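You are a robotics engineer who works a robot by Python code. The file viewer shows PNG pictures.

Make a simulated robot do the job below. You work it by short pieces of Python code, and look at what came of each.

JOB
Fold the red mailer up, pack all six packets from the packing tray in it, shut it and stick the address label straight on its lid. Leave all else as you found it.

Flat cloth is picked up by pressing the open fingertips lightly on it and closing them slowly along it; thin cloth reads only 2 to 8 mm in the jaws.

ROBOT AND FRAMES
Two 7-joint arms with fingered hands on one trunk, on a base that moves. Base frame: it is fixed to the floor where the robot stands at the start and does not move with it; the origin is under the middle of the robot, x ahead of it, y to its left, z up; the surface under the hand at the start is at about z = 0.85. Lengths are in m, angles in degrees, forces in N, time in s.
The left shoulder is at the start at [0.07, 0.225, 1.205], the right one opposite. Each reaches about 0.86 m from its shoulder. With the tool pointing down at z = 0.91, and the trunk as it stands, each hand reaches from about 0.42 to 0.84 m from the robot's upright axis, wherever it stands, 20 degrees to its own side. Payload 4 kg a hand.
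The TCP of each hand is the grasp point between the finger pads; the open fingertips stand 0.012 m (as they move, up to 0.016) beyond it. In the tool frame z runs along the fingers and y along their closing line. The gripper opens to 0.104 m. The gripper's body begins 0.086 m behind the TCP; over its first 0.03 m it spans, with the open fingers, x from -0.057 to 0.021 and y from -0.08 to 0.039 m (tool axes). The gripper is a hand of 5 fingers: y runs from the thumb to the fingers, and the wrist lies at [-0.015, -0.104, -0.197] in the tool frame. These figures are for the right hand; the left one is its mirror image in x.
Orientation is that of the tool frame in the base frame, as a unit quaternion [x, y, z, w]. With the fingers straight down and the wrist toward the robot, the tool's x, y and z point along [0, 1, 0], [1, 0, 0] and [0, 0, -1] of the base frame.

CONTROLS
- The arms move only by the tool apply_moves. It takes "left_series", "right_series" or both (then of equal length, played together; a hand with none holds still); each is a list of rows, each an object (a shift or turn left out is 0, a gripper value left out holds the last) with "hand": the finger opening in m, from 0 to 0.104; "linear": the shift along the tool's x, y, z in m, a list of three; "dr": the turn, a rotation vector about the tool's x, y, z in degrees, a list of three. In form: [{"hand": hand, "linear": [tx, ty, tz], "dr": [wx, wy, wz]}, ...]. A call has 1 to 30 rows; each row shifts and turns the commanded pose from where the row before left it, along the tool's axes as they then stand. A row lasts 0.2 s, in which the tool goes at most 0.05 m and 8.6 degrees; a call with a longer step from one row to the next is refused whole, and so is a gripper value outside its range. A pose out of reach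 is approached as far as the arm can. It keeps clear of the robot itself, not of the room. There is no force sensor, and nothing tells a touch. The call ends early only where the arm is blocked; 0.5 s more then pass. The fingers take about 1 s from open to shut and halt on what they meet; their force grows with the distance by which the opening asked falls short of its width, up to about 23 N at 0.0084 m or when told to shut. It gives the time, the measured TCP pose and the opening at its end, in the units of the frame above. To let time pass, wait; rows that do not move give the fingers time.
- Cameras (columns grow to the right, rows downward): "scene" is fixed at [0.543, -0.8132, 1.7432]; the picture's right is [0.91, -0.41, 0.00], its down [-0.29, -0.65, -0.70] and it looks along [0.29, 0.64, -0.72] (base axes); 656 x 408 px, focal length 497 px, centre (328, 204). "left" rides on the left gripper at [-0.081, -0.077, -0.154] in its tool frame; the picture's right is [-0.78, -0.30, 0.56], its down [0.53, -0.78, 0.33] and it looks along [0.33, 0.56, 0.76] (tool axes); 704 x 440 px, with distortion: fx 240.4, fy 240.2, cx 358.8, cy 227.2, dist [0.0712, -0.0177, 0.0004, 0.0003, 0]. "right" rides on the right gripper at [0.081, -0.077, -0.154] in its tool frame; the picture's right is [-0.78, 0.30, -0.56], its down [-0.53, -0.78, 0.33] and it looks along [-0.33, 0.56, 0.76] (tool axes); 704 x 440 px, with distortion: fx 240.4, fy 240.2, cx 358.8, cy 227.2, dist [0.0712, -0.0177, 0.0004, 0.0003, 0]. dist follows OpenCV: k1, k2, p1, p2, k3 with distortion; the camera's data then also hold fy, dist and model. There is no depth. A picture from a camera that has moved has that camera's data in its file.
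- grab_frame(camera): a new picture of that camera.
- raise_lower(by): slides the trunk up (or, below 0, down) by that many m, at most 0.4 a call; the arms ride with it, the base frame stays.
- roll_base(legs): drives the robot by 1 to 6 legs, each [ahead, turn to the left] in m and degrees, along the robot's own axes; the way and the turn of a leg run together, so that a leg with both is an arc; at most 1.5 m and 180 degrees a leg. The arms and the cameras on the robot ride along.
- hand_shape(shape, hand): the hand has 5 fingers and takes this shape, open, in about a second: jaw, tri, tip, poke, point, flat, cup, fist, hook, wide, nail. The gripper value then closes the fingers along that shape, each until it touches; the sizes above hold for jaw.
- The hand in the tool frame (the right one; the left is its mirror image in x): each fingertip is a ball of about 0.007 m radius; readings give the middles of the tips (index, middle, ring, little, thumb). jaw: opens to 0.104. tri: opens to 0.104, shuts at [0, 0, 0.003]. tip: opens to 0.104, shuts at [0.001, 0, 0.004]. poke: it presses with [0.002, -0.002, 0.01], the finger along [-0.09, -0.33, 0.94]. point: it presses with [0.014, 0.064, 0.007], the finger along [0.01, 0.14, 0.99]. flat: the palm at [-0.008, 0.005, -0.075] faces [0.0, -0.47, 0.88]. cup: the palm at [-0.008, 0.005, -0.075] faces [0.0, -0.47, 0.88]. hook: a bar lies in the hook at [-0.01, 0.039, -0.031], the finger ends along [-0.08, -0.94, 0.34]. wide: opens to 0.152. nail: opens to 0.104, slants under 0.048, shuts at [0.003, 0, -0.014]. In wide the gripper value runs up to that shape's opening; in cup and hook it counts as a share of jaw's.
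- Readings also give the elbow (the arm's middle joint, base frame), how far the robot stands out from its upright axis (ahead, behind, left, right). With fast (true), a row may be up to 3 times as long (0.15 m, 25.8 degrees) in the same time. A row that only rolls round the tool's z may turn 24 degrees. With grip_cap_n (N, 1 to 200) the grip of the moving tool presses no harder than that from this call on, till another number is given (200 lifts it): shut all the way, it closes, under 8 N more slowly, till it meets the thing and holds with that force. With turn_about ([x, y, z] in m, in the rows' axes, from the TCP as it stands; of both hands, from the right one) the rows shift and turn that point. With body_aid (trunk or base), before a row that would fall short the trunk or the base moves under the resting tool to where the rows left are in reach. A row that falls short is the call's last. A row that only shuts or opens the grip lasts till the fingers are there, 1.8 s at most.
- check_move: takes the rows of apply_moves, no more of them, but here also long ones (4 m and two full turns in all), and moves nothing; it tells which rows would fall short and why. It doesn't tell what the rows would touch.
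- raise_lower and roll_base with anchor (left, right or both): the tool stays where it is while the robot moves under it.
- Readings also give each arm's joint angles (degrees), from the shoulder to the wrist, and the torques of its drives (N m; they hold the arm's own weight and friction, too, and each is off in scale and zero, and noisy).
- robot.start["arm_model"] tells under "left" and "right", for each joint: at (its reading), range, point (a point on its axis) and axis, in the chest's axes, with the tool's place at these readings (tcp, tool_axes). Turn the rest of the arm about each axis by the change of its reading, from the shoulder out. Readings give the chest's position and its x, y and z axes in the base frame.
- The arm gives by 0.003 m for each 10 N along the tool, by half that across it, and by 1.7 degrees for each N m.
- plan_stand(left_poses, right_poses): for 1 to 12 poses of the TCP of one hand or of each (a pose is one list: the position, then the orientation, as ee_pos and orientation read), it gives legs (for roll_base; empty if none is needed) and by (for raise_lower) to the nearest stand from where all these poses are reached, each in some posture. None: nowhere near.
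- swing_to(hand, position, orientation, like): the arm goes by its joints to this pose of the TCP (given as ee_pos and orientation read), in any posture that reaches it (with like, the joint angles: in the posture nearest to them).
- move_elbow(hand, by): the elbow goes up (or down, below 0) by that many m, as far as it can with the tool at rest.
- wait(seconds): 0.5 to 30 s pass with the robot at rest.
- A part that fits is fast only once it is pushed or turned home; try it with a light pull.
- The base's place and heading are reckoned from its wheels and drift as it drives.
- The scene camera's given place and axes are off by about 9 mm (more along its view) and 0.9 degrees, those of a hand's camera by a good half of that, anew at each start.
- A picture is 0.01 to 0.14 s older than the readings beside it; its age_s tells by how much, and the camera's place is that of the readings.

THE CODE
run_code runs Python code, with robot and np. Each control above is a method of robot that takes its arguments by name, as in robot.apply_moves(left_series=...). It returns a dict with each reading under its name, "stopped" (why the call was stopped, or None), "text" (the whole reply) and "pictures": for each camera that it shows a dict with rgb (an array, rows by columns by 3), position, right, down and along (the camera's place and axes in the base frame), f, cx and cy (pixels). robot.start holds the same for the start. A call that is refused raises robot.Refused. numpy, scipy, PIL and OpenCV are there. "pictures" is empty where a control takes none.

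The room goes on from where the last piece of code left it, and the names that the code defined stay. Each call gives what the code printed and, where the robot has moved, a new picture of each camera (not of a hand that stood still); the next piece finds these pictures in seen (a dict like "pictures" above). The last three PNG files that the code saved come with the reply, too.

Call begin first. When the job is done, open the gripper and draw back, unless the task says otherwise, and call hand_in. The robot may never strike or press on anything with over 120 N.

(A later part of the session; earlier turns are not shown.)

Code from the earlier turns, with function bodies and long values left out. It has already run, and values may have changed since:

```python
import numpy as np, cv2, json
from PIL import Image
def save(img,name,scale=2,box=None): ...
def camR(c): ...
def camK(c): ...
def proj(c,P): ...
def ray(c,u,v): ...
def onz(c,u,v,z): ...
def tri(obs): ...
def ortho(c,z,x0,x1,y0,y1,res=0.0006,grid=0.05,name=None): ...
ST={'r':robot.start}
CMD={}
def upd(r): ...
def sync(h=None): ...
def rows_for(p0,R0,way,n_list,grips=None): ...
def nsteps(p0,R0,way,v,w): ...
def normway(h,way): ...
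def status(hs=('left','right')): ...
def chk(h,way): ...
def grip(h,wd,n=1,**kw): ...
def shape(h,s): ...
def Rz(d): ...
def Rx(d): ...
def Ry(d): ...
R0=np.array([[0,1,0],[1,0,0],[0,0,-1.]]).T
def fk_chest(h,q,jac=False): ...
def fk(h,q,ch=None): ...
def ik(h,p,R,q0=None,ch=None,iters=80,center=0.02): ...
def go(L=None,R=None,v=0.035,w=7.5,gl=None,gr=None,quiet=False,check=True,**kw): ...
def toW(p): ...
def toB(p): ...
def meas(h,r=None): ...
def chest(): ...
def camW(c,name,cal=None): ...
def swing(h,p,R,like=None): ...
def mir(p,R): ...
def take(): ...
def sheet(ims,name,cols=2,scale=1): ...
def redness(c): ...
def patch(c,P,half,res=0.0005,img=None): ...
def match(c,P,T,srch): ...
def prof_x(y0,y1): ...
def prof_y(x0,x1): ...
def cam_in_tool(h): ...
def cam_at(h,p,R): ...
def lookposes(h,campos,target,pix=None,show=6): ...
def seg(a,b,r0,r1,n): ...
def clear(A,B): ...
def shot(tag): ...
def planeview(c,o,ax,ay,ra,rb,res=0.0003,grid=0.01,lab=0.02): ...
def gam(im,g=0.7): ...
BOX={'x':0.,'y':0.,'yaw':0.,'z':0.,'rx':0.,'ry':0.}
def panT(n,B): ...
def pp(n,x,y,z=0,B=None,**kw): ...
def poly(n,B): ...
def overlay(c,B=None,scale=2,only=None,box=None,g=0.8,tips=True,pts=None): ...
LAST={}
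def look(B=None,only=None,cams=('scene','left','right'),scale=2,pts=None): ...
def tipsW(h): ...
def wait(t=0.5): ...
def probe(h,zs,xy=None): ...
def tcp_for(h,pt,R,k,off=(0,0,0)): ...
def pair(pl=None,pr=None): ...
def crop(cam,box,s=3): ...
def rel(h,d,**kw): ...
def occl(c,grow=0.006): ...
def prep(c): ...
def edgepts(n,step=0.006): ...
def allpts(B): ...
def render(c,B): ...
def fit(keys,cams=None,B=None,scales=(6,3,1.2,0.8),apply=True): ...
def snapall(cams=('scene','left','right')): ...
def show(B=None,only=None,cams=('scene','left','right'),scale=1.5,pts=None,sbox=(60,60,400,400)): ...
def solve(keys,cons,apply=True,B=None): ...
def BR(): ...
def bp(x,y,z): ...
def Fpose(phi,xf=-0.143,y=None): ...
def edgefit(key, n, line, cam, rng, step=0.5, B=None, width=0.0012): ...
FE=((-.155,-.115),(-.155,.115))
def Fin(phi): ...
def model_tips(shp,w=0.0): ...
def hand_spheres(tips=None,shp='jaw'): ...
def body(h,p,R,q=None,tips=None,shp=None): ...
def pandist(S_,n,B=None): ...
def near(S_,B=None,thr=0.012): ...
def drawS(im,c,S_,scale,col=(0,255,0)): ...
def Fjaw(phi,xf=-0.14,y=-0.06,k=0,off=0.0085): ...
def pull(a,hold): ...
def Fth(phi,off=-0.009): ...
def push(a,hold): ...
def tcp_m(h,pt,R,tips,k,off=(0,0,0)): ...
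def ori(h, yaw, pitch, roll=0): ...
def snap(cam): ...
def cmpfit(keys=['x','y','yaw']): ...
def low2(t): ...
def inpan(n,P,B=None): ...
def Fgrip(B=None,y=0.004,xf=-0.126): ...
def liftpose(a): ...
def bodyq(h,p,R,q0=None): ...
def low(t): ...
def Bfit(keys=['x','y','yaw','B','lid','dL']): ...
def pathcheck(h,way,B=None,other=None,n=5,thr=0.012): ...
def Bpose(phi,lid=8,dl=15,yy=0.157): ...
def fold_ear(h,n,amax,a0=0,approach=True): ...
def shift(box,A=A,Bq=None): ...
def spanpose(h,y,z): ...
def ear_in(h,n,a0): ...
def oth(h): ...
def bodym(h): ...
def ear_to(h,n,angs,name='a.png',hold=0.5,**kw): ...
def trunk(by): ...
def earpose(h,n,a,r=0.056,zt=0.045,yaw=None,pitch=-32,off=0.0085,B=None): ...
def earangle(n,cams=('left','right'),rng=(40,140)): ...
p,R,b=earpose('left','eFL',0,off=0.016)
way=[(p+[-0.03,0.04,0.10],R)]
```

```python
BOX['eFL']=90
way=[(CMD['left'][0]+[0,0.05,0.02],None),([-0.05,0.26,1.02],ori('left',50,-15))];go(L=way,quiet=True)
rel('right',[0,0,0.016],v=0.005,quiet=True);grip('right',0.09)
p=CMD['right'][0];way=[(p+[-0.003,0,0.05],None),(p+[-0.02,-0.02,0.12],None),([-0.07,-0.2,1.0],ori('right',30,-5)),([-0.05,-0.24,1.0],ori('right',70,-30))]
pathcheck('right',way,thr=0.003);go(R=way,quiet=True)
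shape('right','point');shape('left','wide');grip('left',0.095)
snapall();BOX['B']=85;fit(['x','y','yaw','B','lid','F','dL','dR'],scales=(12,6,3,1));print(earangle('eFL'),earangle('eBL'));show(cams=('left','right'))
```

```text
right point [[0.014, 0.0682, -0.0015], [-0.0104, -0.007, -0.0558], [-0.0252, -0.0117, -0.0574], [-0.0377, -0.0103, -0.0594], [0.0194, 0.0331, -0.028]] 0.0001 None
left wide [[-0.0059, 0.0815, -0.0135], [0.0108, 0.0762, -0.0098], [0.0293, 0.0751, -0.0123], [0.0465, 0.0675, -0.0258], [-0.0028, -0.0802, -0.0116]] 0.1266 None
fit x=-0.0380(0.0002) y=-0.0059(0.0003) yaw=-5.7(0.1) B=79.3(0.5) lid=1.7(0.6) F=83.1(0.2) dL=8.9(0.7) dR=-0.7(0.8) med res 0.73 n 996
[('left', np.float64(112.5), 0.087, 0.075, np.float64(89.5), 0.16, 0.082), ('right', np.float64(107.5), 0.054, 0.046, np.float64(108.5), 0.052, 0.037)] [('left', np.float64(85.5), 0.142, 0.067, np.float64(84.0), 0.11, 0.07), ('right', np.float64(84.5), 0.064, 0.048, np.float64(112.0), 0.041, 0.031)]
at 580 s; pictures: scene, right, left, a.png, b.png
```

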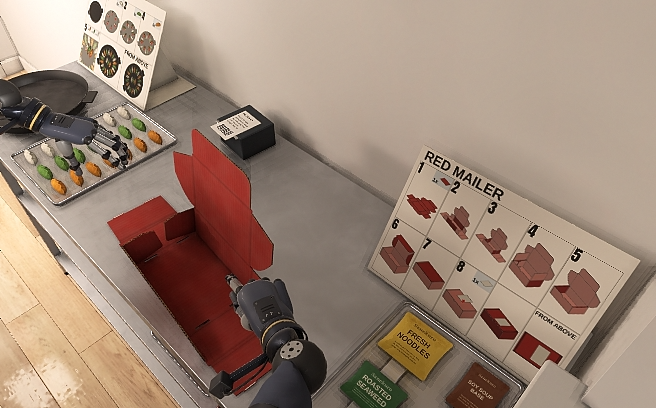

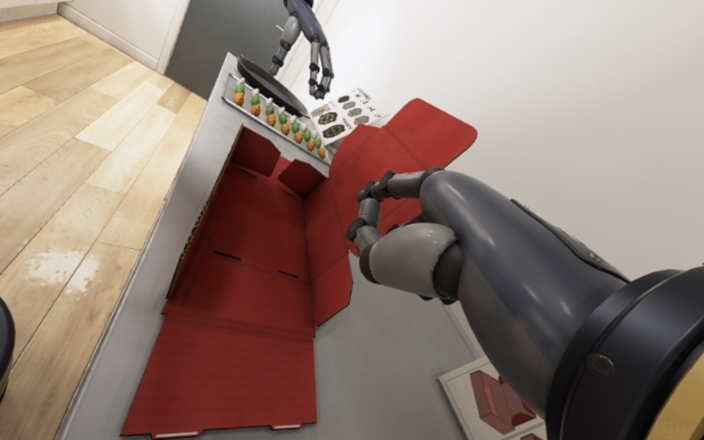

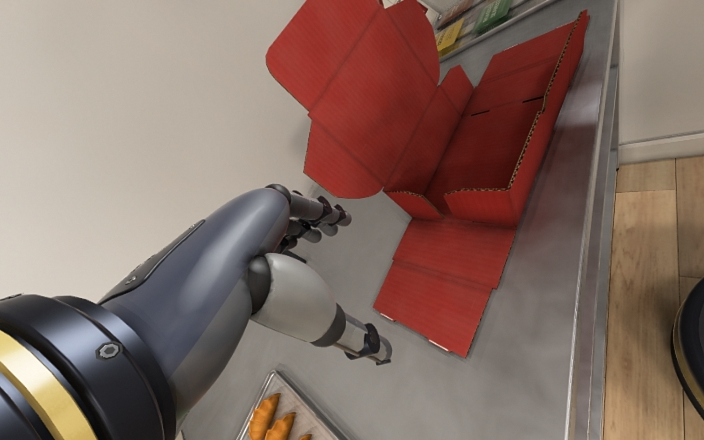

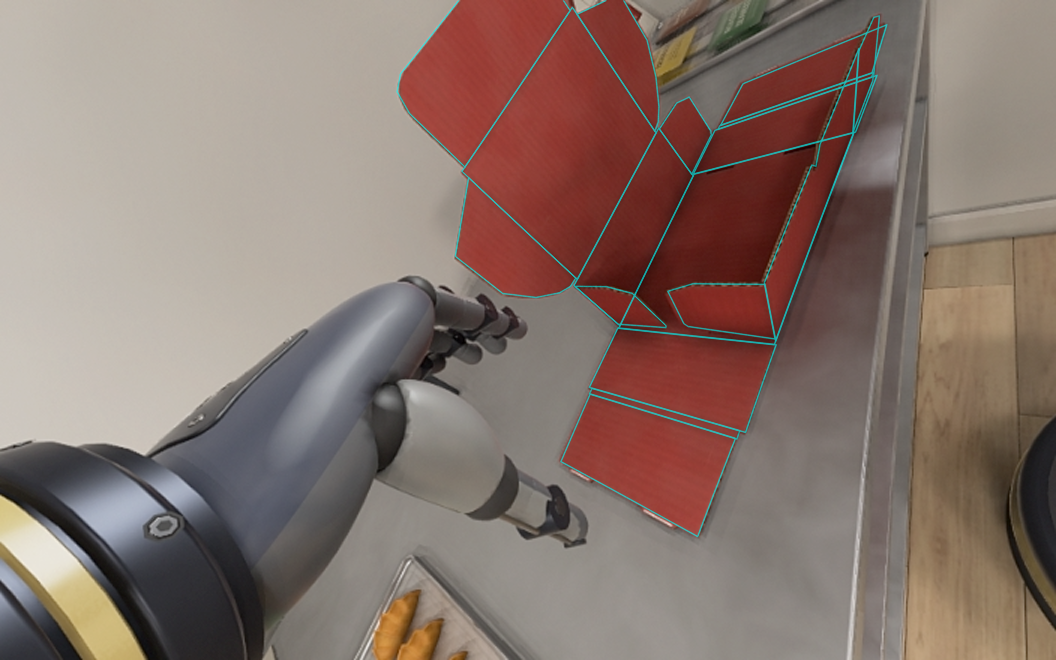

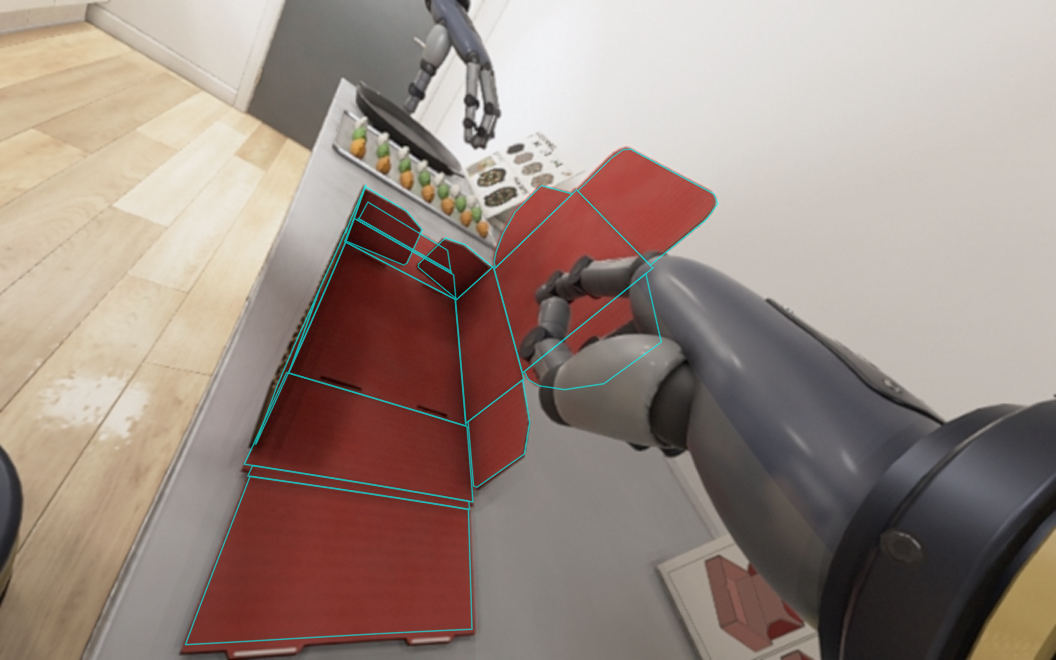

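```python
grip('left',0.09)
def holdpose(h,x,y,z=0.860,R=None):
    R=BR()@R0 if R is None else R;t=np.array(ST['r'][h+'_fingertips']);mid=np.array([0,(t[0,1]+t[4,1])/2,t[[0,1,4],2].max()])
    return bp(x,y,z)-R@mid,R
p,R=holdpose('left',-0.008,-0.04)
way=[([-0.09,0.14,1.02],ori('left',15,0)),(p+[-0.02,0.0,0.12],R),(p+[-0.002,0,0.06],R),(p+[0,0,0.008],R)]
pathcheck('left',way,thr=0.005,other=bodym('right'),n=3);go(L=way,v=0.025,quiet=True);go(L=(p+[0,0,-0.011],R),v=0.004);wait()
print(near(bodym('left'),dict(BOX,B=92,F=90)))
def Bpush(a,y=-0.098,off=0.009):
    R=BR()@ori('right',96,-32);b=dict(BOX,B=a);return tcp_for('right',pp('B',0.142,y,-off,B=b),R,0),R,b
way=[Bpush(78,-0.21,0.02)[:2],Bpush(78,-0.098,0.016)[:2]]
way=[(way[0][0]+[0,0,0.05],way[0][1])]+way
pathcheck('right',way,thr=0.005,other=bodym('left'),n=3);chk('right',way);p,R,b=Bpush(93);print(near(bodyq('right',p,R)[0],b))
```

```text
left pos [-0.0495 -0.047   0.8635] err mm [ 1.1 -2.2  9.9] ang 1.0 w 0.0888 wide q [56.9, 13.1, -83.2, 102.9, 20.8, -89.3, 80.3]
['base 1#72', 'F 5#70', 'table 4#72']
  t0.7 [ 0.064 -0.279  0.894] ik 0.001 5 [] 0.157
  t1.0 [ 0.064 -0.279  0.878] ik 0.009 15 [] 0.163
right hand would fall short: row 2 (row 2: joint 4 at its end (1 is at the shoulder); short by 0.011 m and 0.0 degrees; another posture of the arm reaches the last pose; with body_aid the robot looks for a place from which the rows are in reach)
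right fingertips at the last pose, as now bent (base frame): [[0.677, -0.164, 0.911], [0.734, -0.237, 0.923], [0.749, -0.236, 0.924], [0.761, -0.232, 0.928], [0.689, -0.204, 0.917]]
['B 1#35', 'lid 3#34', 'eBR -3#70', 'dR 4#33']
at 587 s; pictures: scene, left
```

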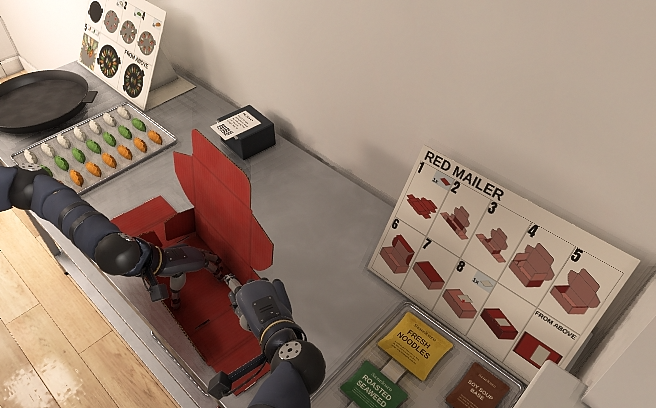

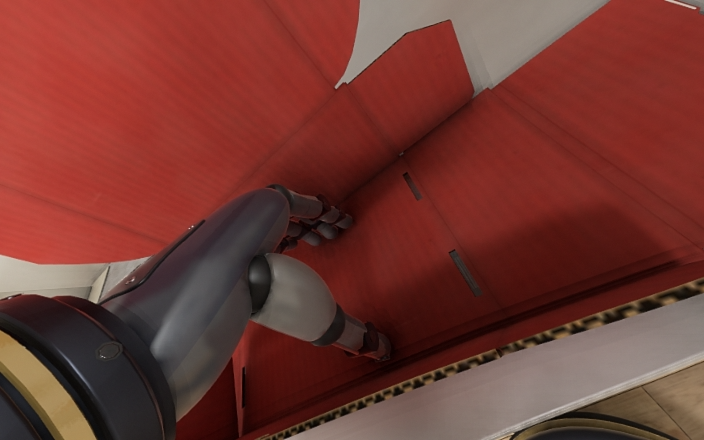

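```python
def Bpush(a,y=-0.10,off=0.009,yaw=94):
    R=BR()@ori('right',yaw,-30);b=dict(BOX,B=a);return tcp_for('right',pp('B',0.142,y,-off,B=b),R,0),R,b
way=[Bpush(78,-0.2,0.015,84)[:2],Bpush(78,-0.15,0.016,90)[:2],Bpush(78,-0.10,0.014)[:2]]
way=[(way[0][0]+[0,-0.01,0.04],way[0][1])]+way
pathcheck('right',way,thr=0.003,other=bodym('left'),n=3);go(R=way,v=0.02,quiet=True)
go(R=[Bpush(a_)[:2] for a_ in [84,90,94]],v=0.005,quiet=True);wait(1)
def Bm(): snapall();fit(['x','y','yaw','B','lid','dR'],scales=(8,4,2,1))
BOX['B']=92;Bm();wait(30);Bm()
go(R=[Bpush(a_)[:2] for a_ in [86,76]],v=0.005,quiet=True);wait(1);BOX['B']=85;Bm()
```

```text
t0.3 [ 0.063 -0.204  0.881] ik 0.000 23 ['eBR 1#70'] 0.096
  t0.7 [ 0.065 -0.187  0.881] ik 0.000 25 ['eBR 1#70'] 0.083
  t1.0 [ 0.068 -0.171  0.881] ik 0.000 26 ['eBR 2#70'] 0.073
fit x=-0.0389(0.0003) y=-0.0093(0.0004) yaw=-5.6(0.1) B=91.7(0.6) lid=0.0(0.8) dR=1.1(0.6) med res 0.79 n 446
fit x=-0.0392(0.0003) y=-0.0089(0.0003) yaw=-5.8(0.1) B=91.3(0.6) lid=0.6(0.8) dR=1.0(0.6) med res 0.73 n 445
fit x=-0.0392(0.0002) y=-0.0078(0.0003) yaw=-5.7(0.1) B=91.5(0.3) lid=0.2(0.4) dR=0.7(0.5) med res 0.74 n 476
at 626 s; pictures: scene, right, left
```

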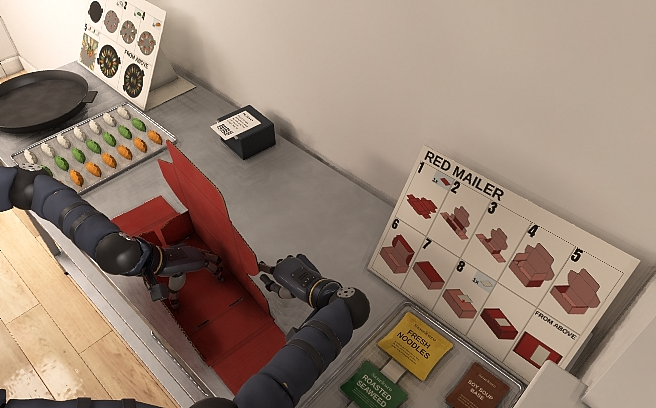

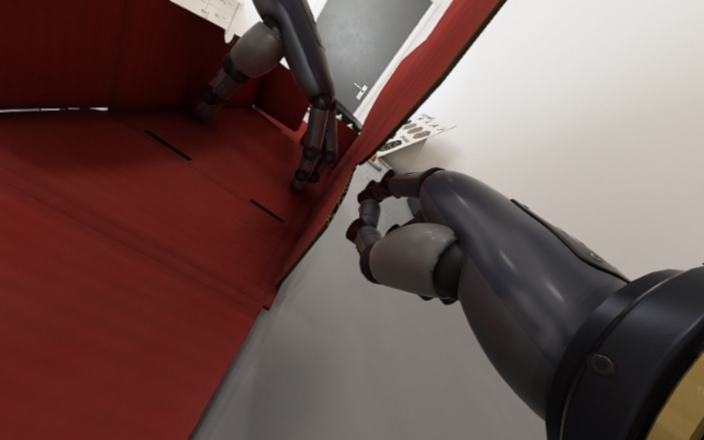

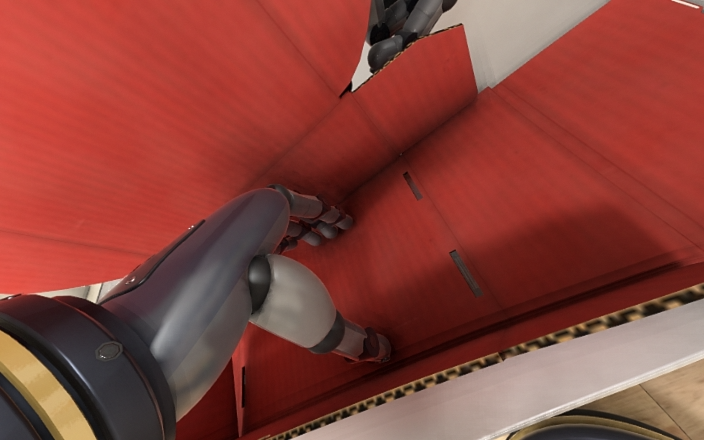

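```python
import inspect
status()
print(BOX)
snapall()
show()
```

```text
left pos [-0.0497 -0.0471  0.8633] err mm [ 0.9 -2.2  9.7] ang 0.8 w 0.0885 wide q [57.0, 13.0, -83.1, 103.0, 21.0, -89.5, 80.2]
right pos [ 0.0615 -0.173   0.8819] err mm [-2.1 -0.4  0.7] ang 0.4 w 0.0957 point q [58.0, 35.3, -64.4, 48.8, 136.2, -75.0, -97.7]
{'x': -0.039184744954967966, 'y': -0.007759463235464025, 'yaw': -5.680384823728601, 'z': 0.0003849545990142639, 'rx': -0.028439457125964678, 'ry': -0.18725061304378027, 'F': 83.14900637141108, 'B': 91.53552183522807, 'lid': 0.19097146009672686, 'tuck': 0.4089280680980571, 'eFL': 90, 'eBL': 85, 'dL': 8.914423953261977, 'SL': 0, 'TL': 0.0, 'IL': 0.0, 'eFR': 0, 'eBR': 0.0, 'dR': 0.6549427223546297, 'SR': 0, 'TR': 0.0, 'IR': 0.0}
at 626 s; pictures: a.png, b.png, c.png
```

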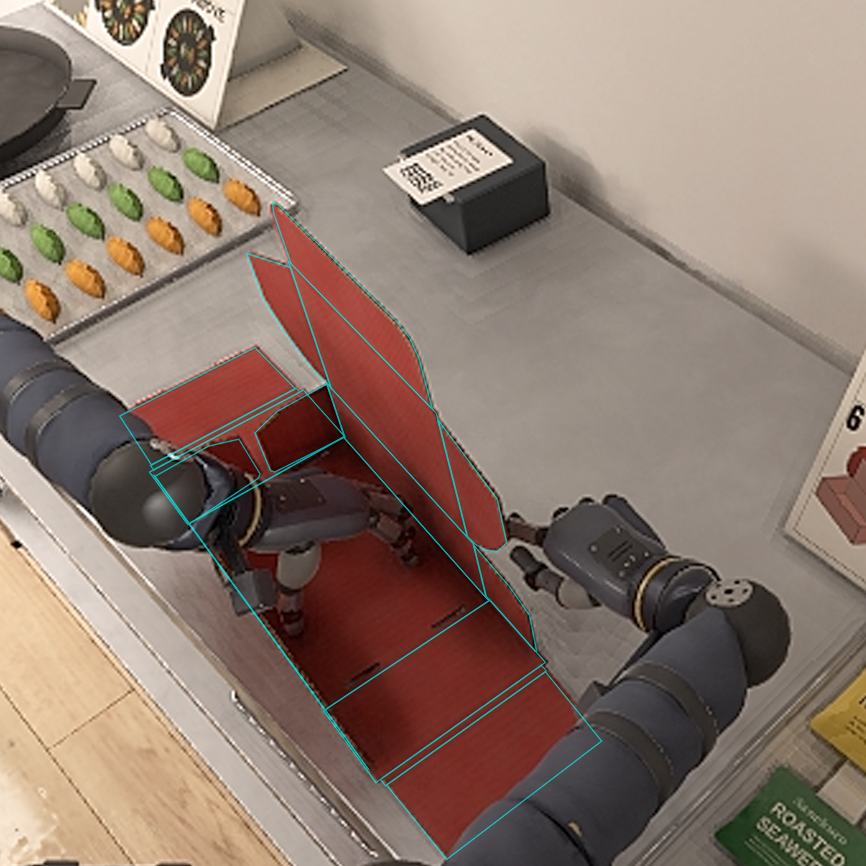

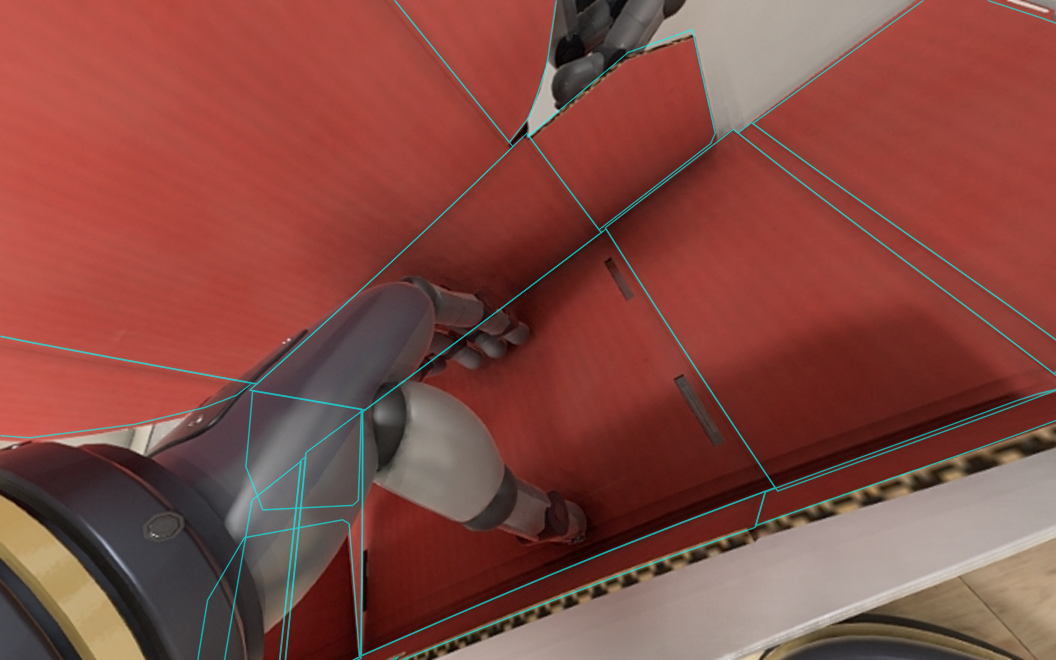

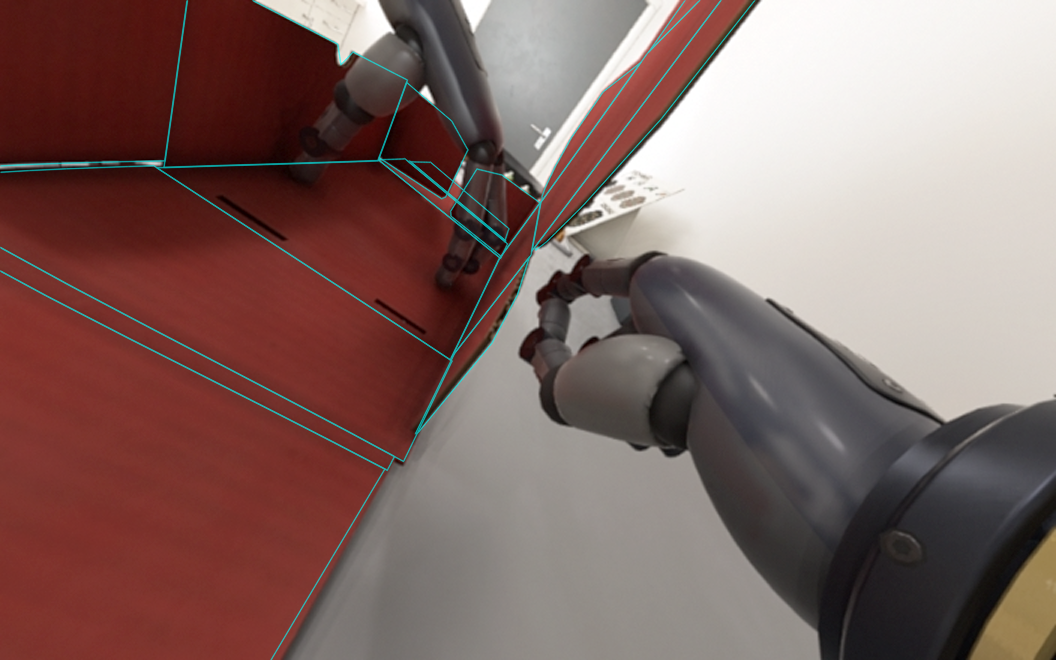

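```python
for a in [0,20,55,85,100,121]:
    p,R,b=earpose('right','eBR',a)
    S,e,mg=bodyq('right',p,R)
    print(a,np.round(p,3),'ik %.4f mg %.0f'%(e,mg),near(S,b,0.006),'%.3f'%clear(S,bodym('left')))
way=[Bpush(78,-0.15,0.016,90)[:2],Bpush(78,-0.19,0.015,84)[:2],earpose('right','eBR',0,off=0.016)[:2]]
pathcheck('right',way,thr=0.005,other=bodym('left'))
print([np.round(w[0],3) for w in way])
```

```text
0 [ 0.023 -0.24   0.863] ik 0.0000 mg 21 ['eBR -3#33'] 0.118
20 [-0.    -0.238  0.863] ik 0.0000 mg 20 ['eBR 0#35'] 0.111
55 [-0.035 -0.217  0.862] ik 0.0000 mg 19 ['eBR 0#35'] 0.091
85 [-0.049 -0.189  0.861] ik 0.0000 mg 22 ['eBR 0#35'] 0.066
100 [-0.051 -0.174  0.861] ik 0.0000 mg 25 ['eBR 0#35'] 0.052
121 [-0.046 -0.153  0.862] ik 0.0000 mg 31 ['eBR 0#35'] 0.032
  t1.0 [ 0.03  -0.241  0.864] ik 0.000 32 ['eBR 4#33'] 0.121
[array([ 0.06 , -0.222,  0.881]), array([ 0.049, -0.263,  0.881]), array([ 0.03 , -0.241,  0.864])]
at 626 s; pictures: none, as the robot has not moved
```

```python
go(R=way,v=0.025,quiet=True)
ear_to('right','eBR',[5,15,28,42,55],name='a.png')
print(BOX['x'],BOX['y'],BOX['yaw']); print(earangle('eBR',rng=(20,100)))
```

```text
fit x=-0.0394(0.0002) y=-0.0072(0.0002) yaw=-5.7(0.1) med res 0.88 n 581
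clear 0.091 tip [ 0.1196 -0.1725 -0.0089]
-0.039417294925586634 -0.007229790789485013 -5.678249015050805
[('left', np.float64(56.5), 0.192, 0.064, np.float64(58.5), 0.175, 0.07), ('right', np.float64(56.0), 0.154, 0.033, np.float64(57.0), 0.124, 0.065)]
at 632 s; pictures: scene, right, a.png
```

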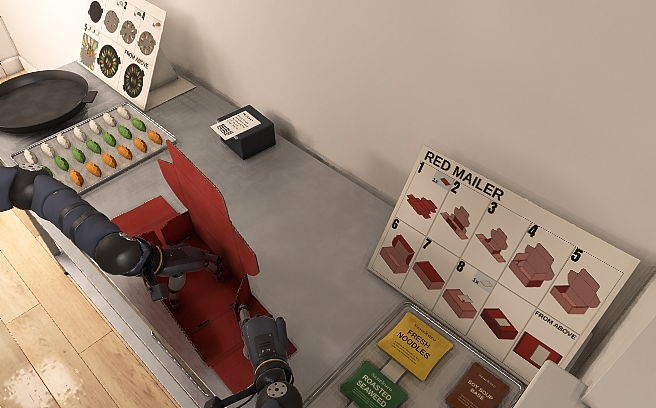

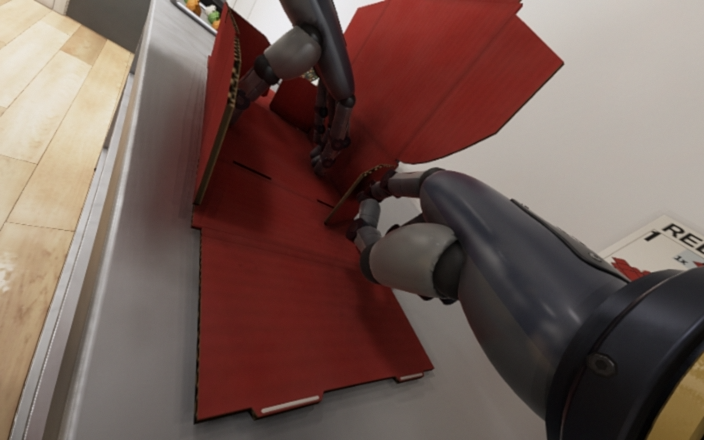

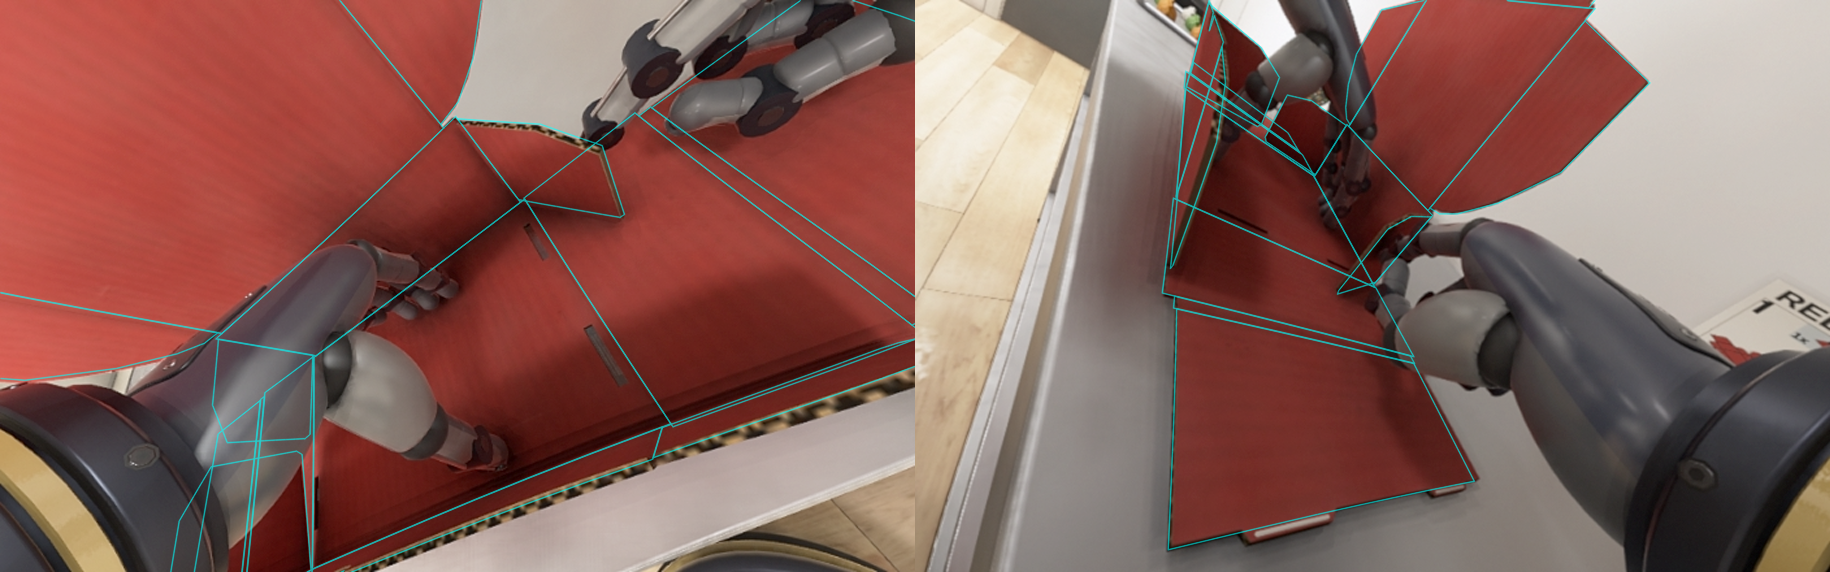

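```python
ear_to('right','eBR',[70,85,100,112,120],hold=1.5,name='a.png')
print(earangle('eBR',rng=(80,140)))
ear_to('right','eBR',[105,90,72],off=0.012,name=None)
r=earangle('eBR');print(r)
BOX['eBR']=float(r[0][1])
Image.fromarray(np.concatenate([overlay(LAST['left'],scale=1.3),overlay(LAST['right'],scale=1.3)],1)).save('b.png')
```

```text
fit x=-0.0387(0.0002) y=-0.0071(0.0003) yaw=-5.9(0.1) med res 1.05 n 562
clear 0.032 tip [ 0.1204 -0.1719 -0.0092]
[('left', np.float64(121.0), 0.134, 0.053, np.float64(130.0), 0.142, 0.064), ('right', np.float64(114.5), 0.071, 0.031, np.float64(139.5), 0.018, 0.013)]
fit x=-0.0394(0.0002) y=-0.0080(0.0002) yaw=-5.6(0.1) med res 1.24 n 578
clear 0.050 tip [ 0.1211 -0.1701 -0.0132]
[('left', np.float64(85.5), 0.192, 0.065, np.float64(86.5), 0.195, 0.071), ('right', np.float64(82.5), 0.112, 0.023, np.float64(101.5), 0.081, 0.075)]
at 638 s; pictures: scene, right, a.png, b.png
```

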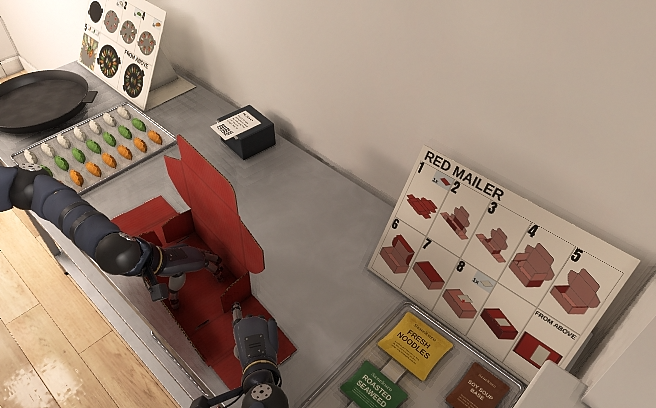

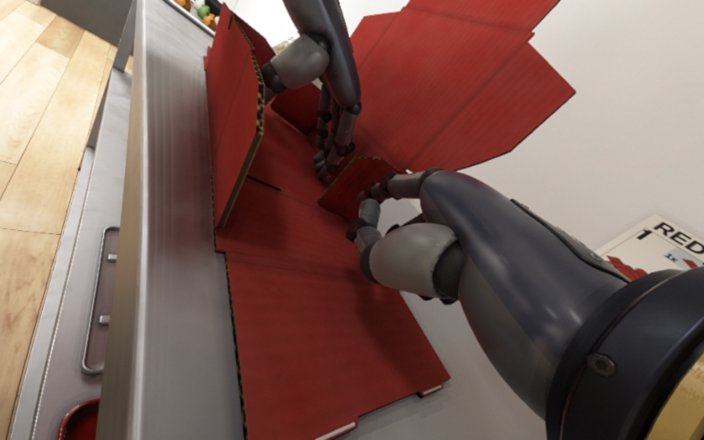

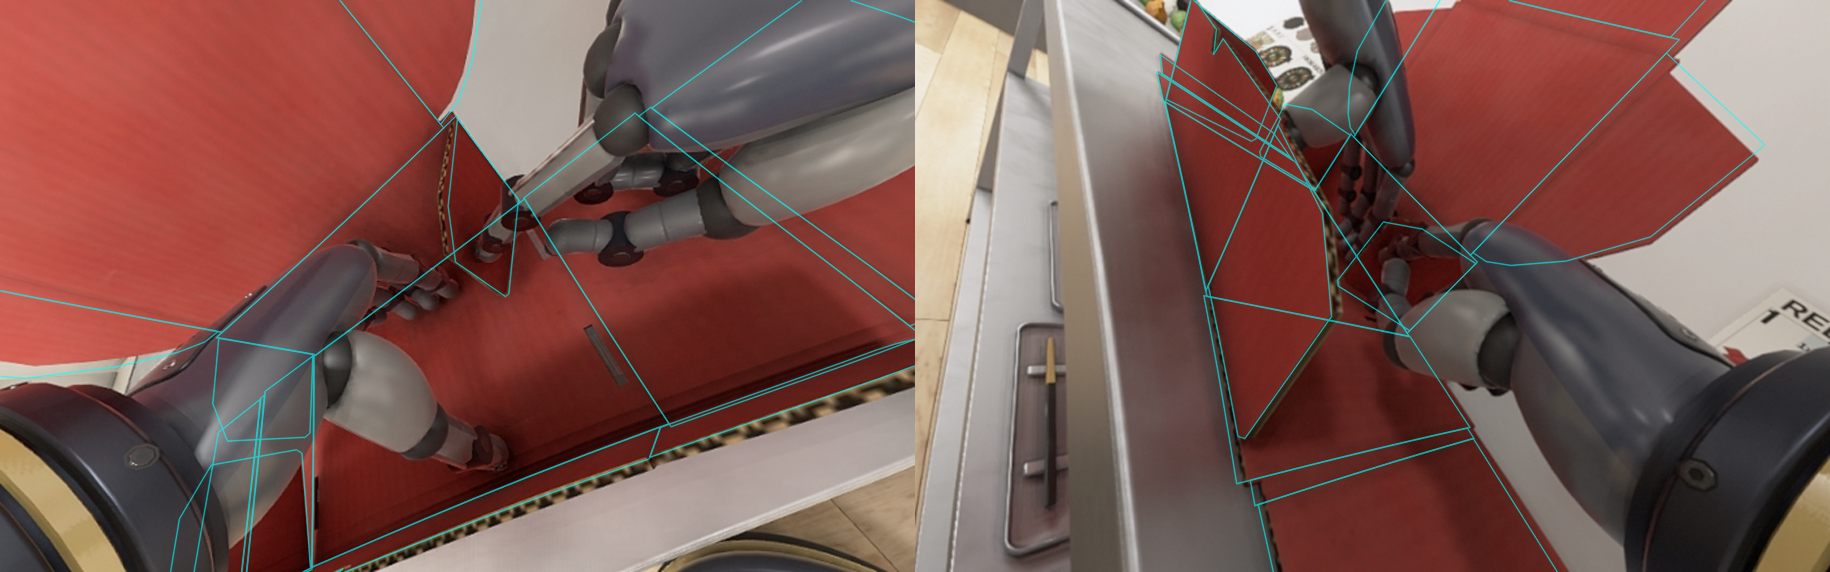

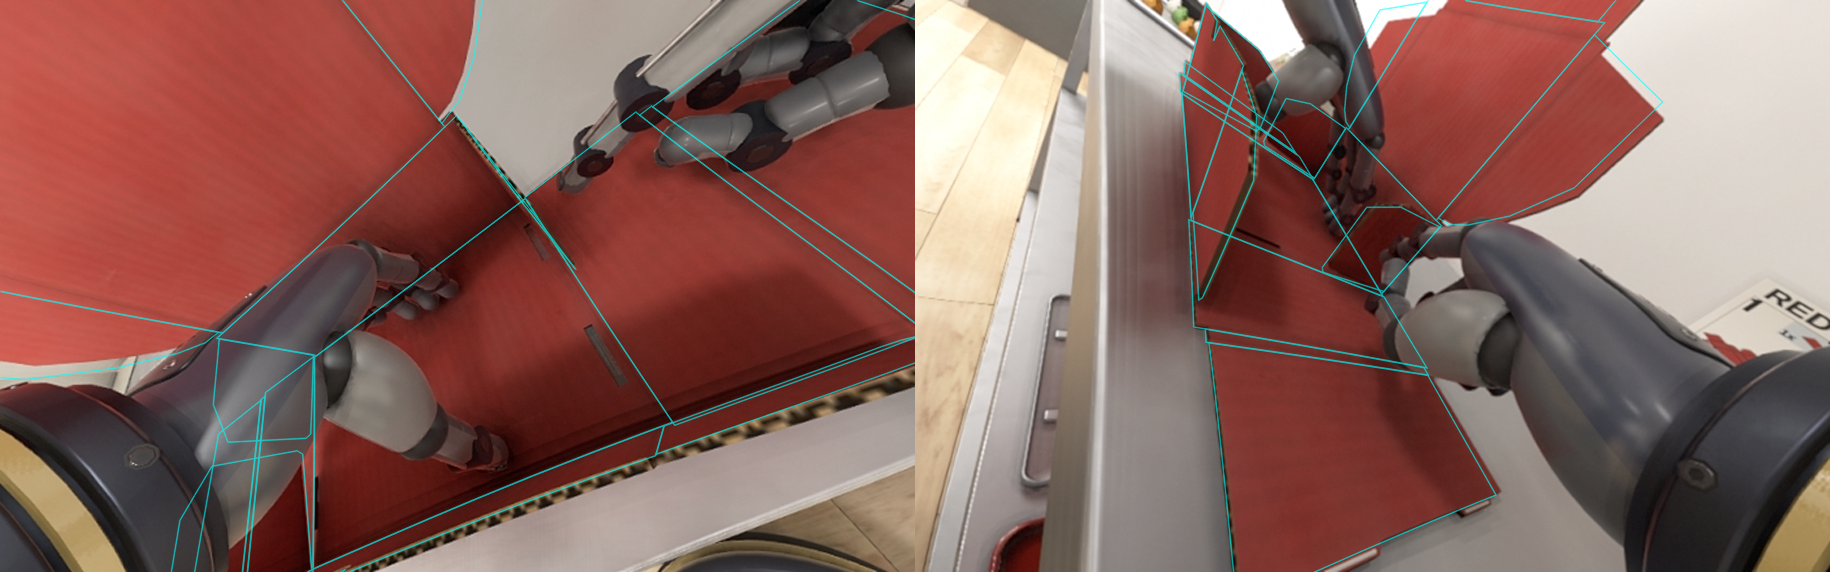

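```python
for a in [0,20,55,85,100,121]:
    p,R,b=earpose('right','eFR',a)
    S,e,mg=bodyq('right',p,R)
    print(a,np.round(p,3),'ik %.4f mg %.0f'%(e,mg),near(S,b,0.006),'%.3f'%clear(S,bodym('left')))
p0,R0_=CMD['right']
p,R,b=earpose('right','eFR',0,off=0.016)
out=R@np.array([0,1,0.]);out[2]=0;out/=np.linalg.norm(out)
way=[(p0+[0,-0.05,0.03],R0_),(np.array([p[0],p[1]-0.05,p[2]+0.03]),R),(p-out*0.04+[0,0,0.03],R),(p-out*0.035,R),(p,R)]
pathcheck('right',way,thr=0.01,other=bodym('left'))
print([np.round(w[0],3) for w in way]);chk('right',way)
```

```text
0 [-0.173 -0.218  0.861] ik 0.0000 mg 0 ['eFR 0#35'] 0.101
20 [-0.149 -0.222  0.864] ik 0.0000 mg 0 ['eFR 0#35'] 0.099
55 [-0.11  -0.211  0.867] ik 0.0000 mg 17 ['eFR 0#35'] 0.092
85 [-0.086 -0.188  0.869] ik 0.0000 mg 24 ['eFR 0#35'] 0.072
100 [-0.08  -0.174  0.869] ik 0.0000 mg 27 ['eFR 0#35'] 0.059
121 [-0.077 -0.153  0.869] ik 0.0000 mg 29 ['eFR 0#35'] 0.040
  t0.6 [-0.126 -0.262  0.891] ik 0.000 1 [] 0.109
  t0.8 [-0.153 -0.265  0.891] ik 0.000 2 [] 0.107
  t1.0 [-0.18  -0.217  0.86 ] ik 0.000 21 ['eFR 8#35'] 0.103
[array([-0.045, -0.255,  0.892]), array([-0.18 , -0.267,  0.89 ]), array([-0.206, -0.248,  0.89 ]), array([-0.203, -0.244,  0.86 ]), array([-0.18 , -0.217,  0.86 ])]
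every row is in reach
right fingertips at the last pose, as now bent (base frame): [[0.502, -0.296, 0.893], [0.496, -0.389, 0.905], [0.508, -0.398, 0.906], [0.52, -0.403, 0.91], [0.484, -0.334, 0.899]]
at 638 s; pictures: scene
```

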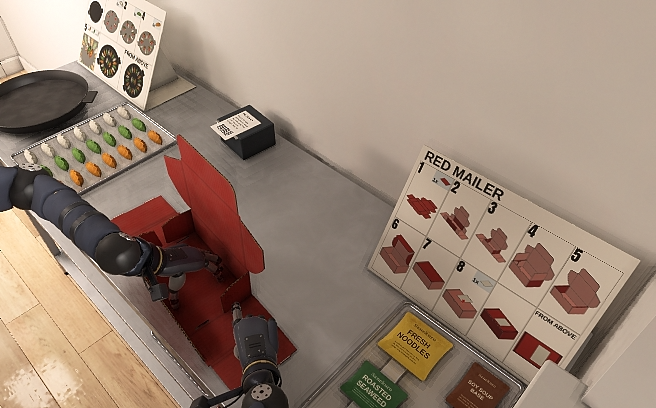

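```python
go(R=way,v=0.025,quiet=True)
ear_to('right','eFR',[5,15,28,42,55],name='a.png')
print(BOX['x'],BOX['y'],BOX['yaw']); print(earangle('eFR',rng=(20,100)))
```

```text
fit x=-0.0391(0.0003) y=-0.0067(0.0002) yaw=-5.6(0.1) med res 1.59 n 698
clear 0.092 tip [-0.121  -0.1716 -0.0109]
-0.03912238181028745 -0.006720260958628713 -5.644309258038729
[('left', np.float64(58.0), 0.16, 0.068, np.float64(59.0), 0.116, 0.073), ('right', np.float64(99.5), 0.039, 0.022, np.float64(37.0), 0.072, 0.055)]
at 645 s; pictures: scene, right, a.png
```

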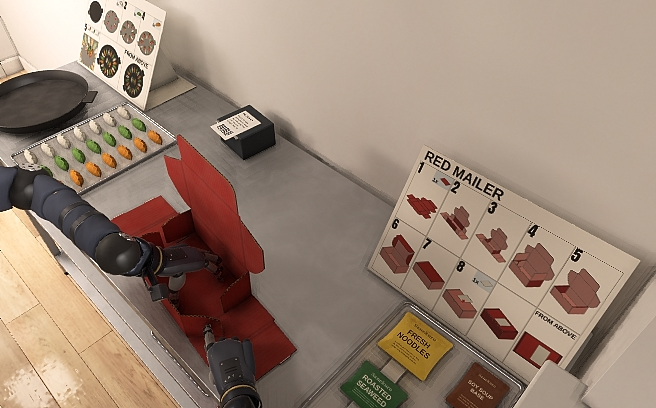

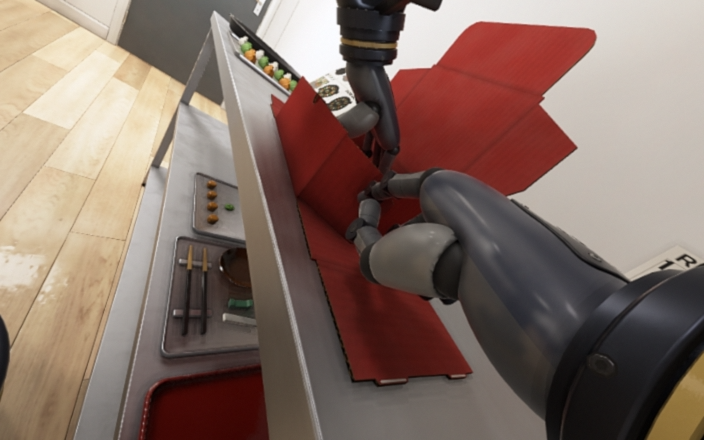

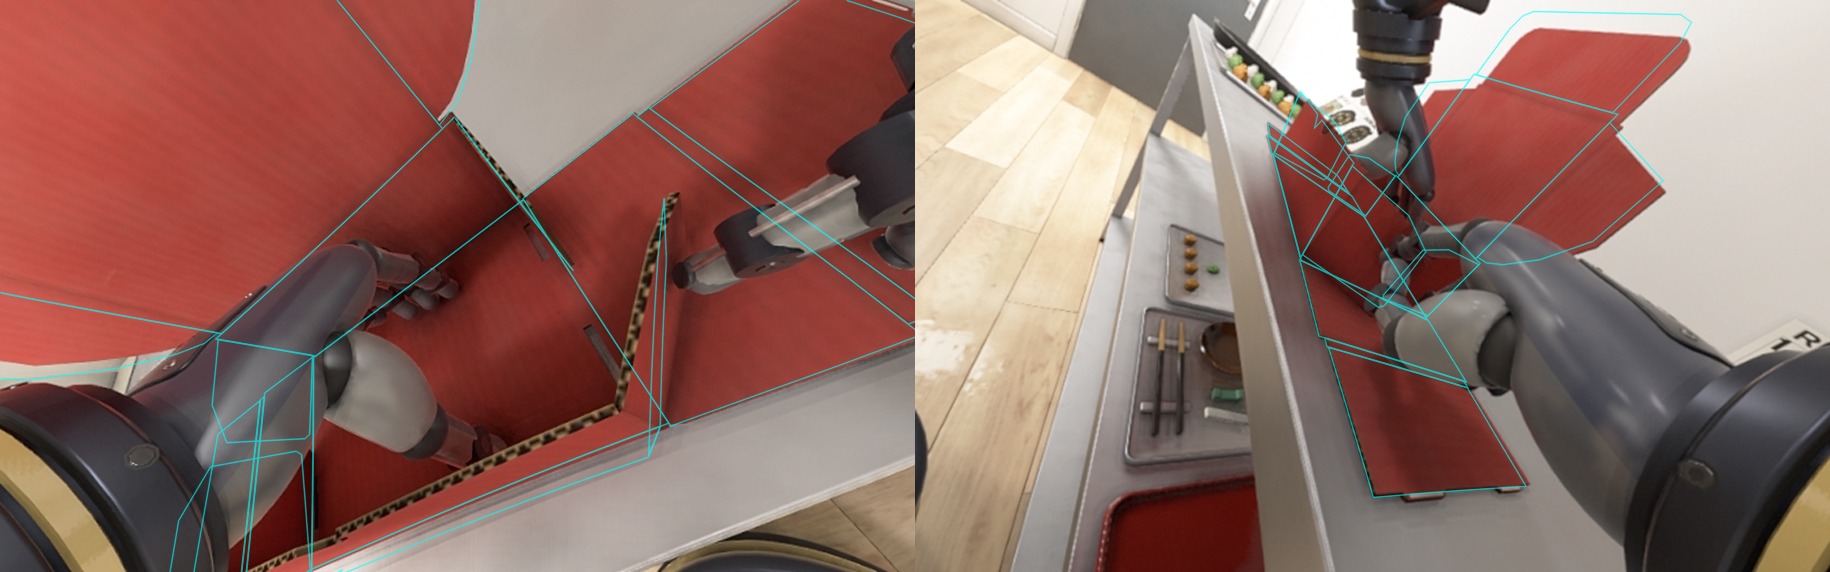

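```python
print(edgefit('F','F',FE,'left',(70,110)))
fit(['x','y','yaw','B','lid','tuck','dL','dR','F'],scales=(8,4,2,1))
print({k:round(float(v),3) for k,v in BOX.items()})
show()
```

```text
(np.float64(91.5), 0.235, 0.052)
fit x=-0.0397(0.0003) y=-0.0066(0.0002) yaw=-5.7(0.1) B=85.9(0.5) lid=2.3(0.7) tuck=-0.2(0.9) dL=6.6(0.8) dR=-2.2(1.0) F=85.9(0.2) med res 0.85 n 690
{'x': -0.04, 'y': -0.007, 'yaw': -5.667, 'z': 0.0, 'rx': -0.028, 'ry': -0.187, 'F': 85.918, 'B': 85.899, 'lid': 2.266, 'tuck': -0.233, 'eFL': 90.0, 'eBL': 85.0, 'dL': 6.634, 'SL': 0.0, 'TL': 0.0, 'IL': 0.0, 'eFR': 55.0, 'eBR': 85.5, 'dR': -2.171, 'SR': 0.0, 'TR': 0.0, 'IR': 0.0}
at 645 s; pictures: a.png, b.png, c.png
```

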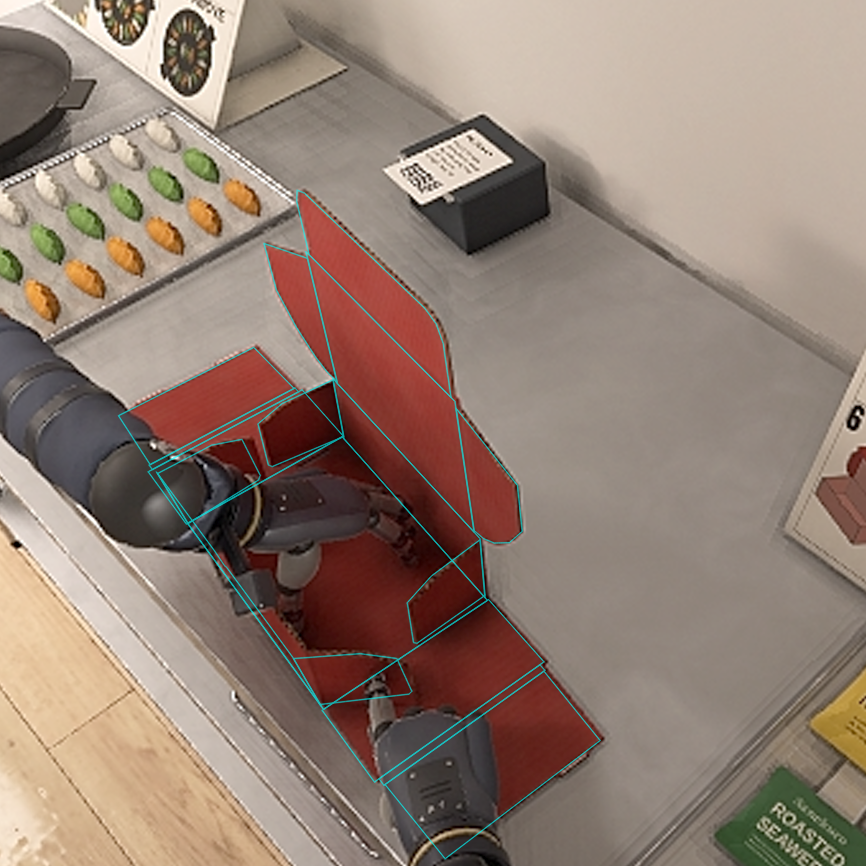

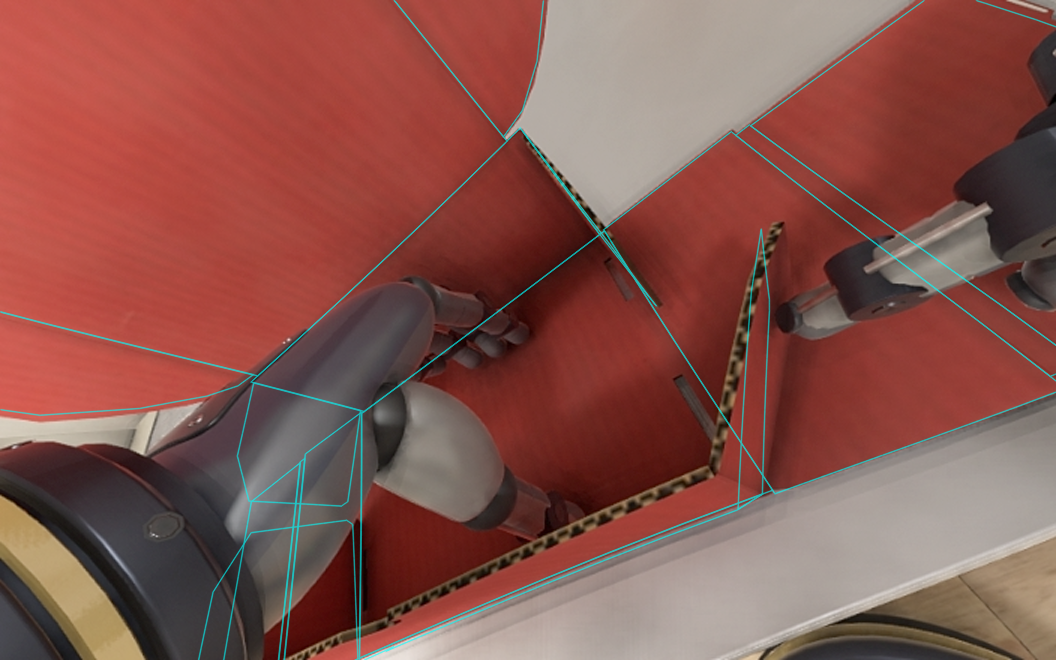

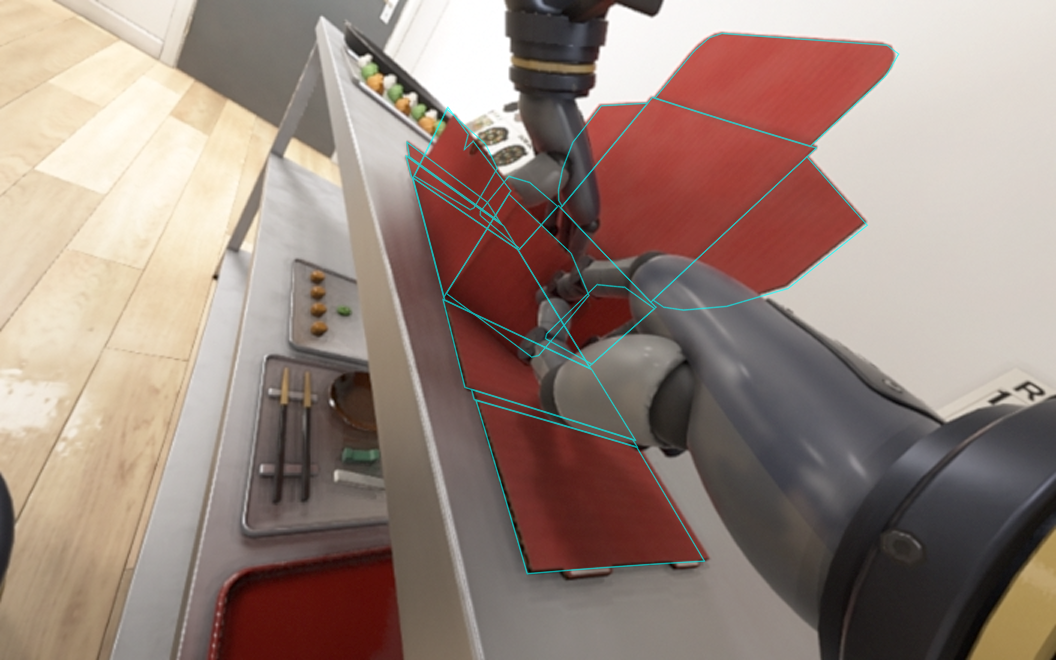

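```python
BOX['F']=89
ear_to('right','eFR',[70,85,100,112,122],hold=1.5,name='a.png')
BOX['F']=float(edgefit('F','F',FE,'left',(70,110))[0]);print(BOX['F'],earangle('eFR',rng=(80,140)))
ear_to('right','eFR',[105,90,72],off=0.012,name=None)
BOX['F']=float(edgefit('F','F',FE,'left',(70,110))[0]);print(BOX['F'])
r=earangle('eFR');print(r)
BOX['eFR']=float(r[0][1])
Image.fromarray(np.concatenate([overlay(LAST['left'],scale=1.3),overlay(LAST['right'],scale=1.3)],1)).save('b.png')
```

```text
fit x=-0.0392(0.0002) y=-0.0074(0.0003) yaw=-5.6(0.1) med res 0.88 n 625
clear 0.041 tip [-0.123  -0.1683 -0.0085]
84.5 [('left', np.float64(130.0), 0.141, 0.055, np.float64(126.0), 0.211, 0.058), ('right', np.float64(139.5), 0.037, 0.015, np.float64(136.5), 0.076, 0.064)]
fit x=-0.0393(0.0002) y=-0.0074(0.0002) yaw=-5.6(0.1) med res 0.90 n 682
clear 0.058 tip [-0.1193 -0.1703 -0.0136]
83.5
[('left', np.float64(84.5), 0.15, 0.068, np.float64(89.5), 0.214, 0.069), ('right', np.float64(126.0), 0.065, 0.029, np.float64(91.5), 0.077, 0.068)]
at 652 s; pictures: scene, right, a.png, b.png
```

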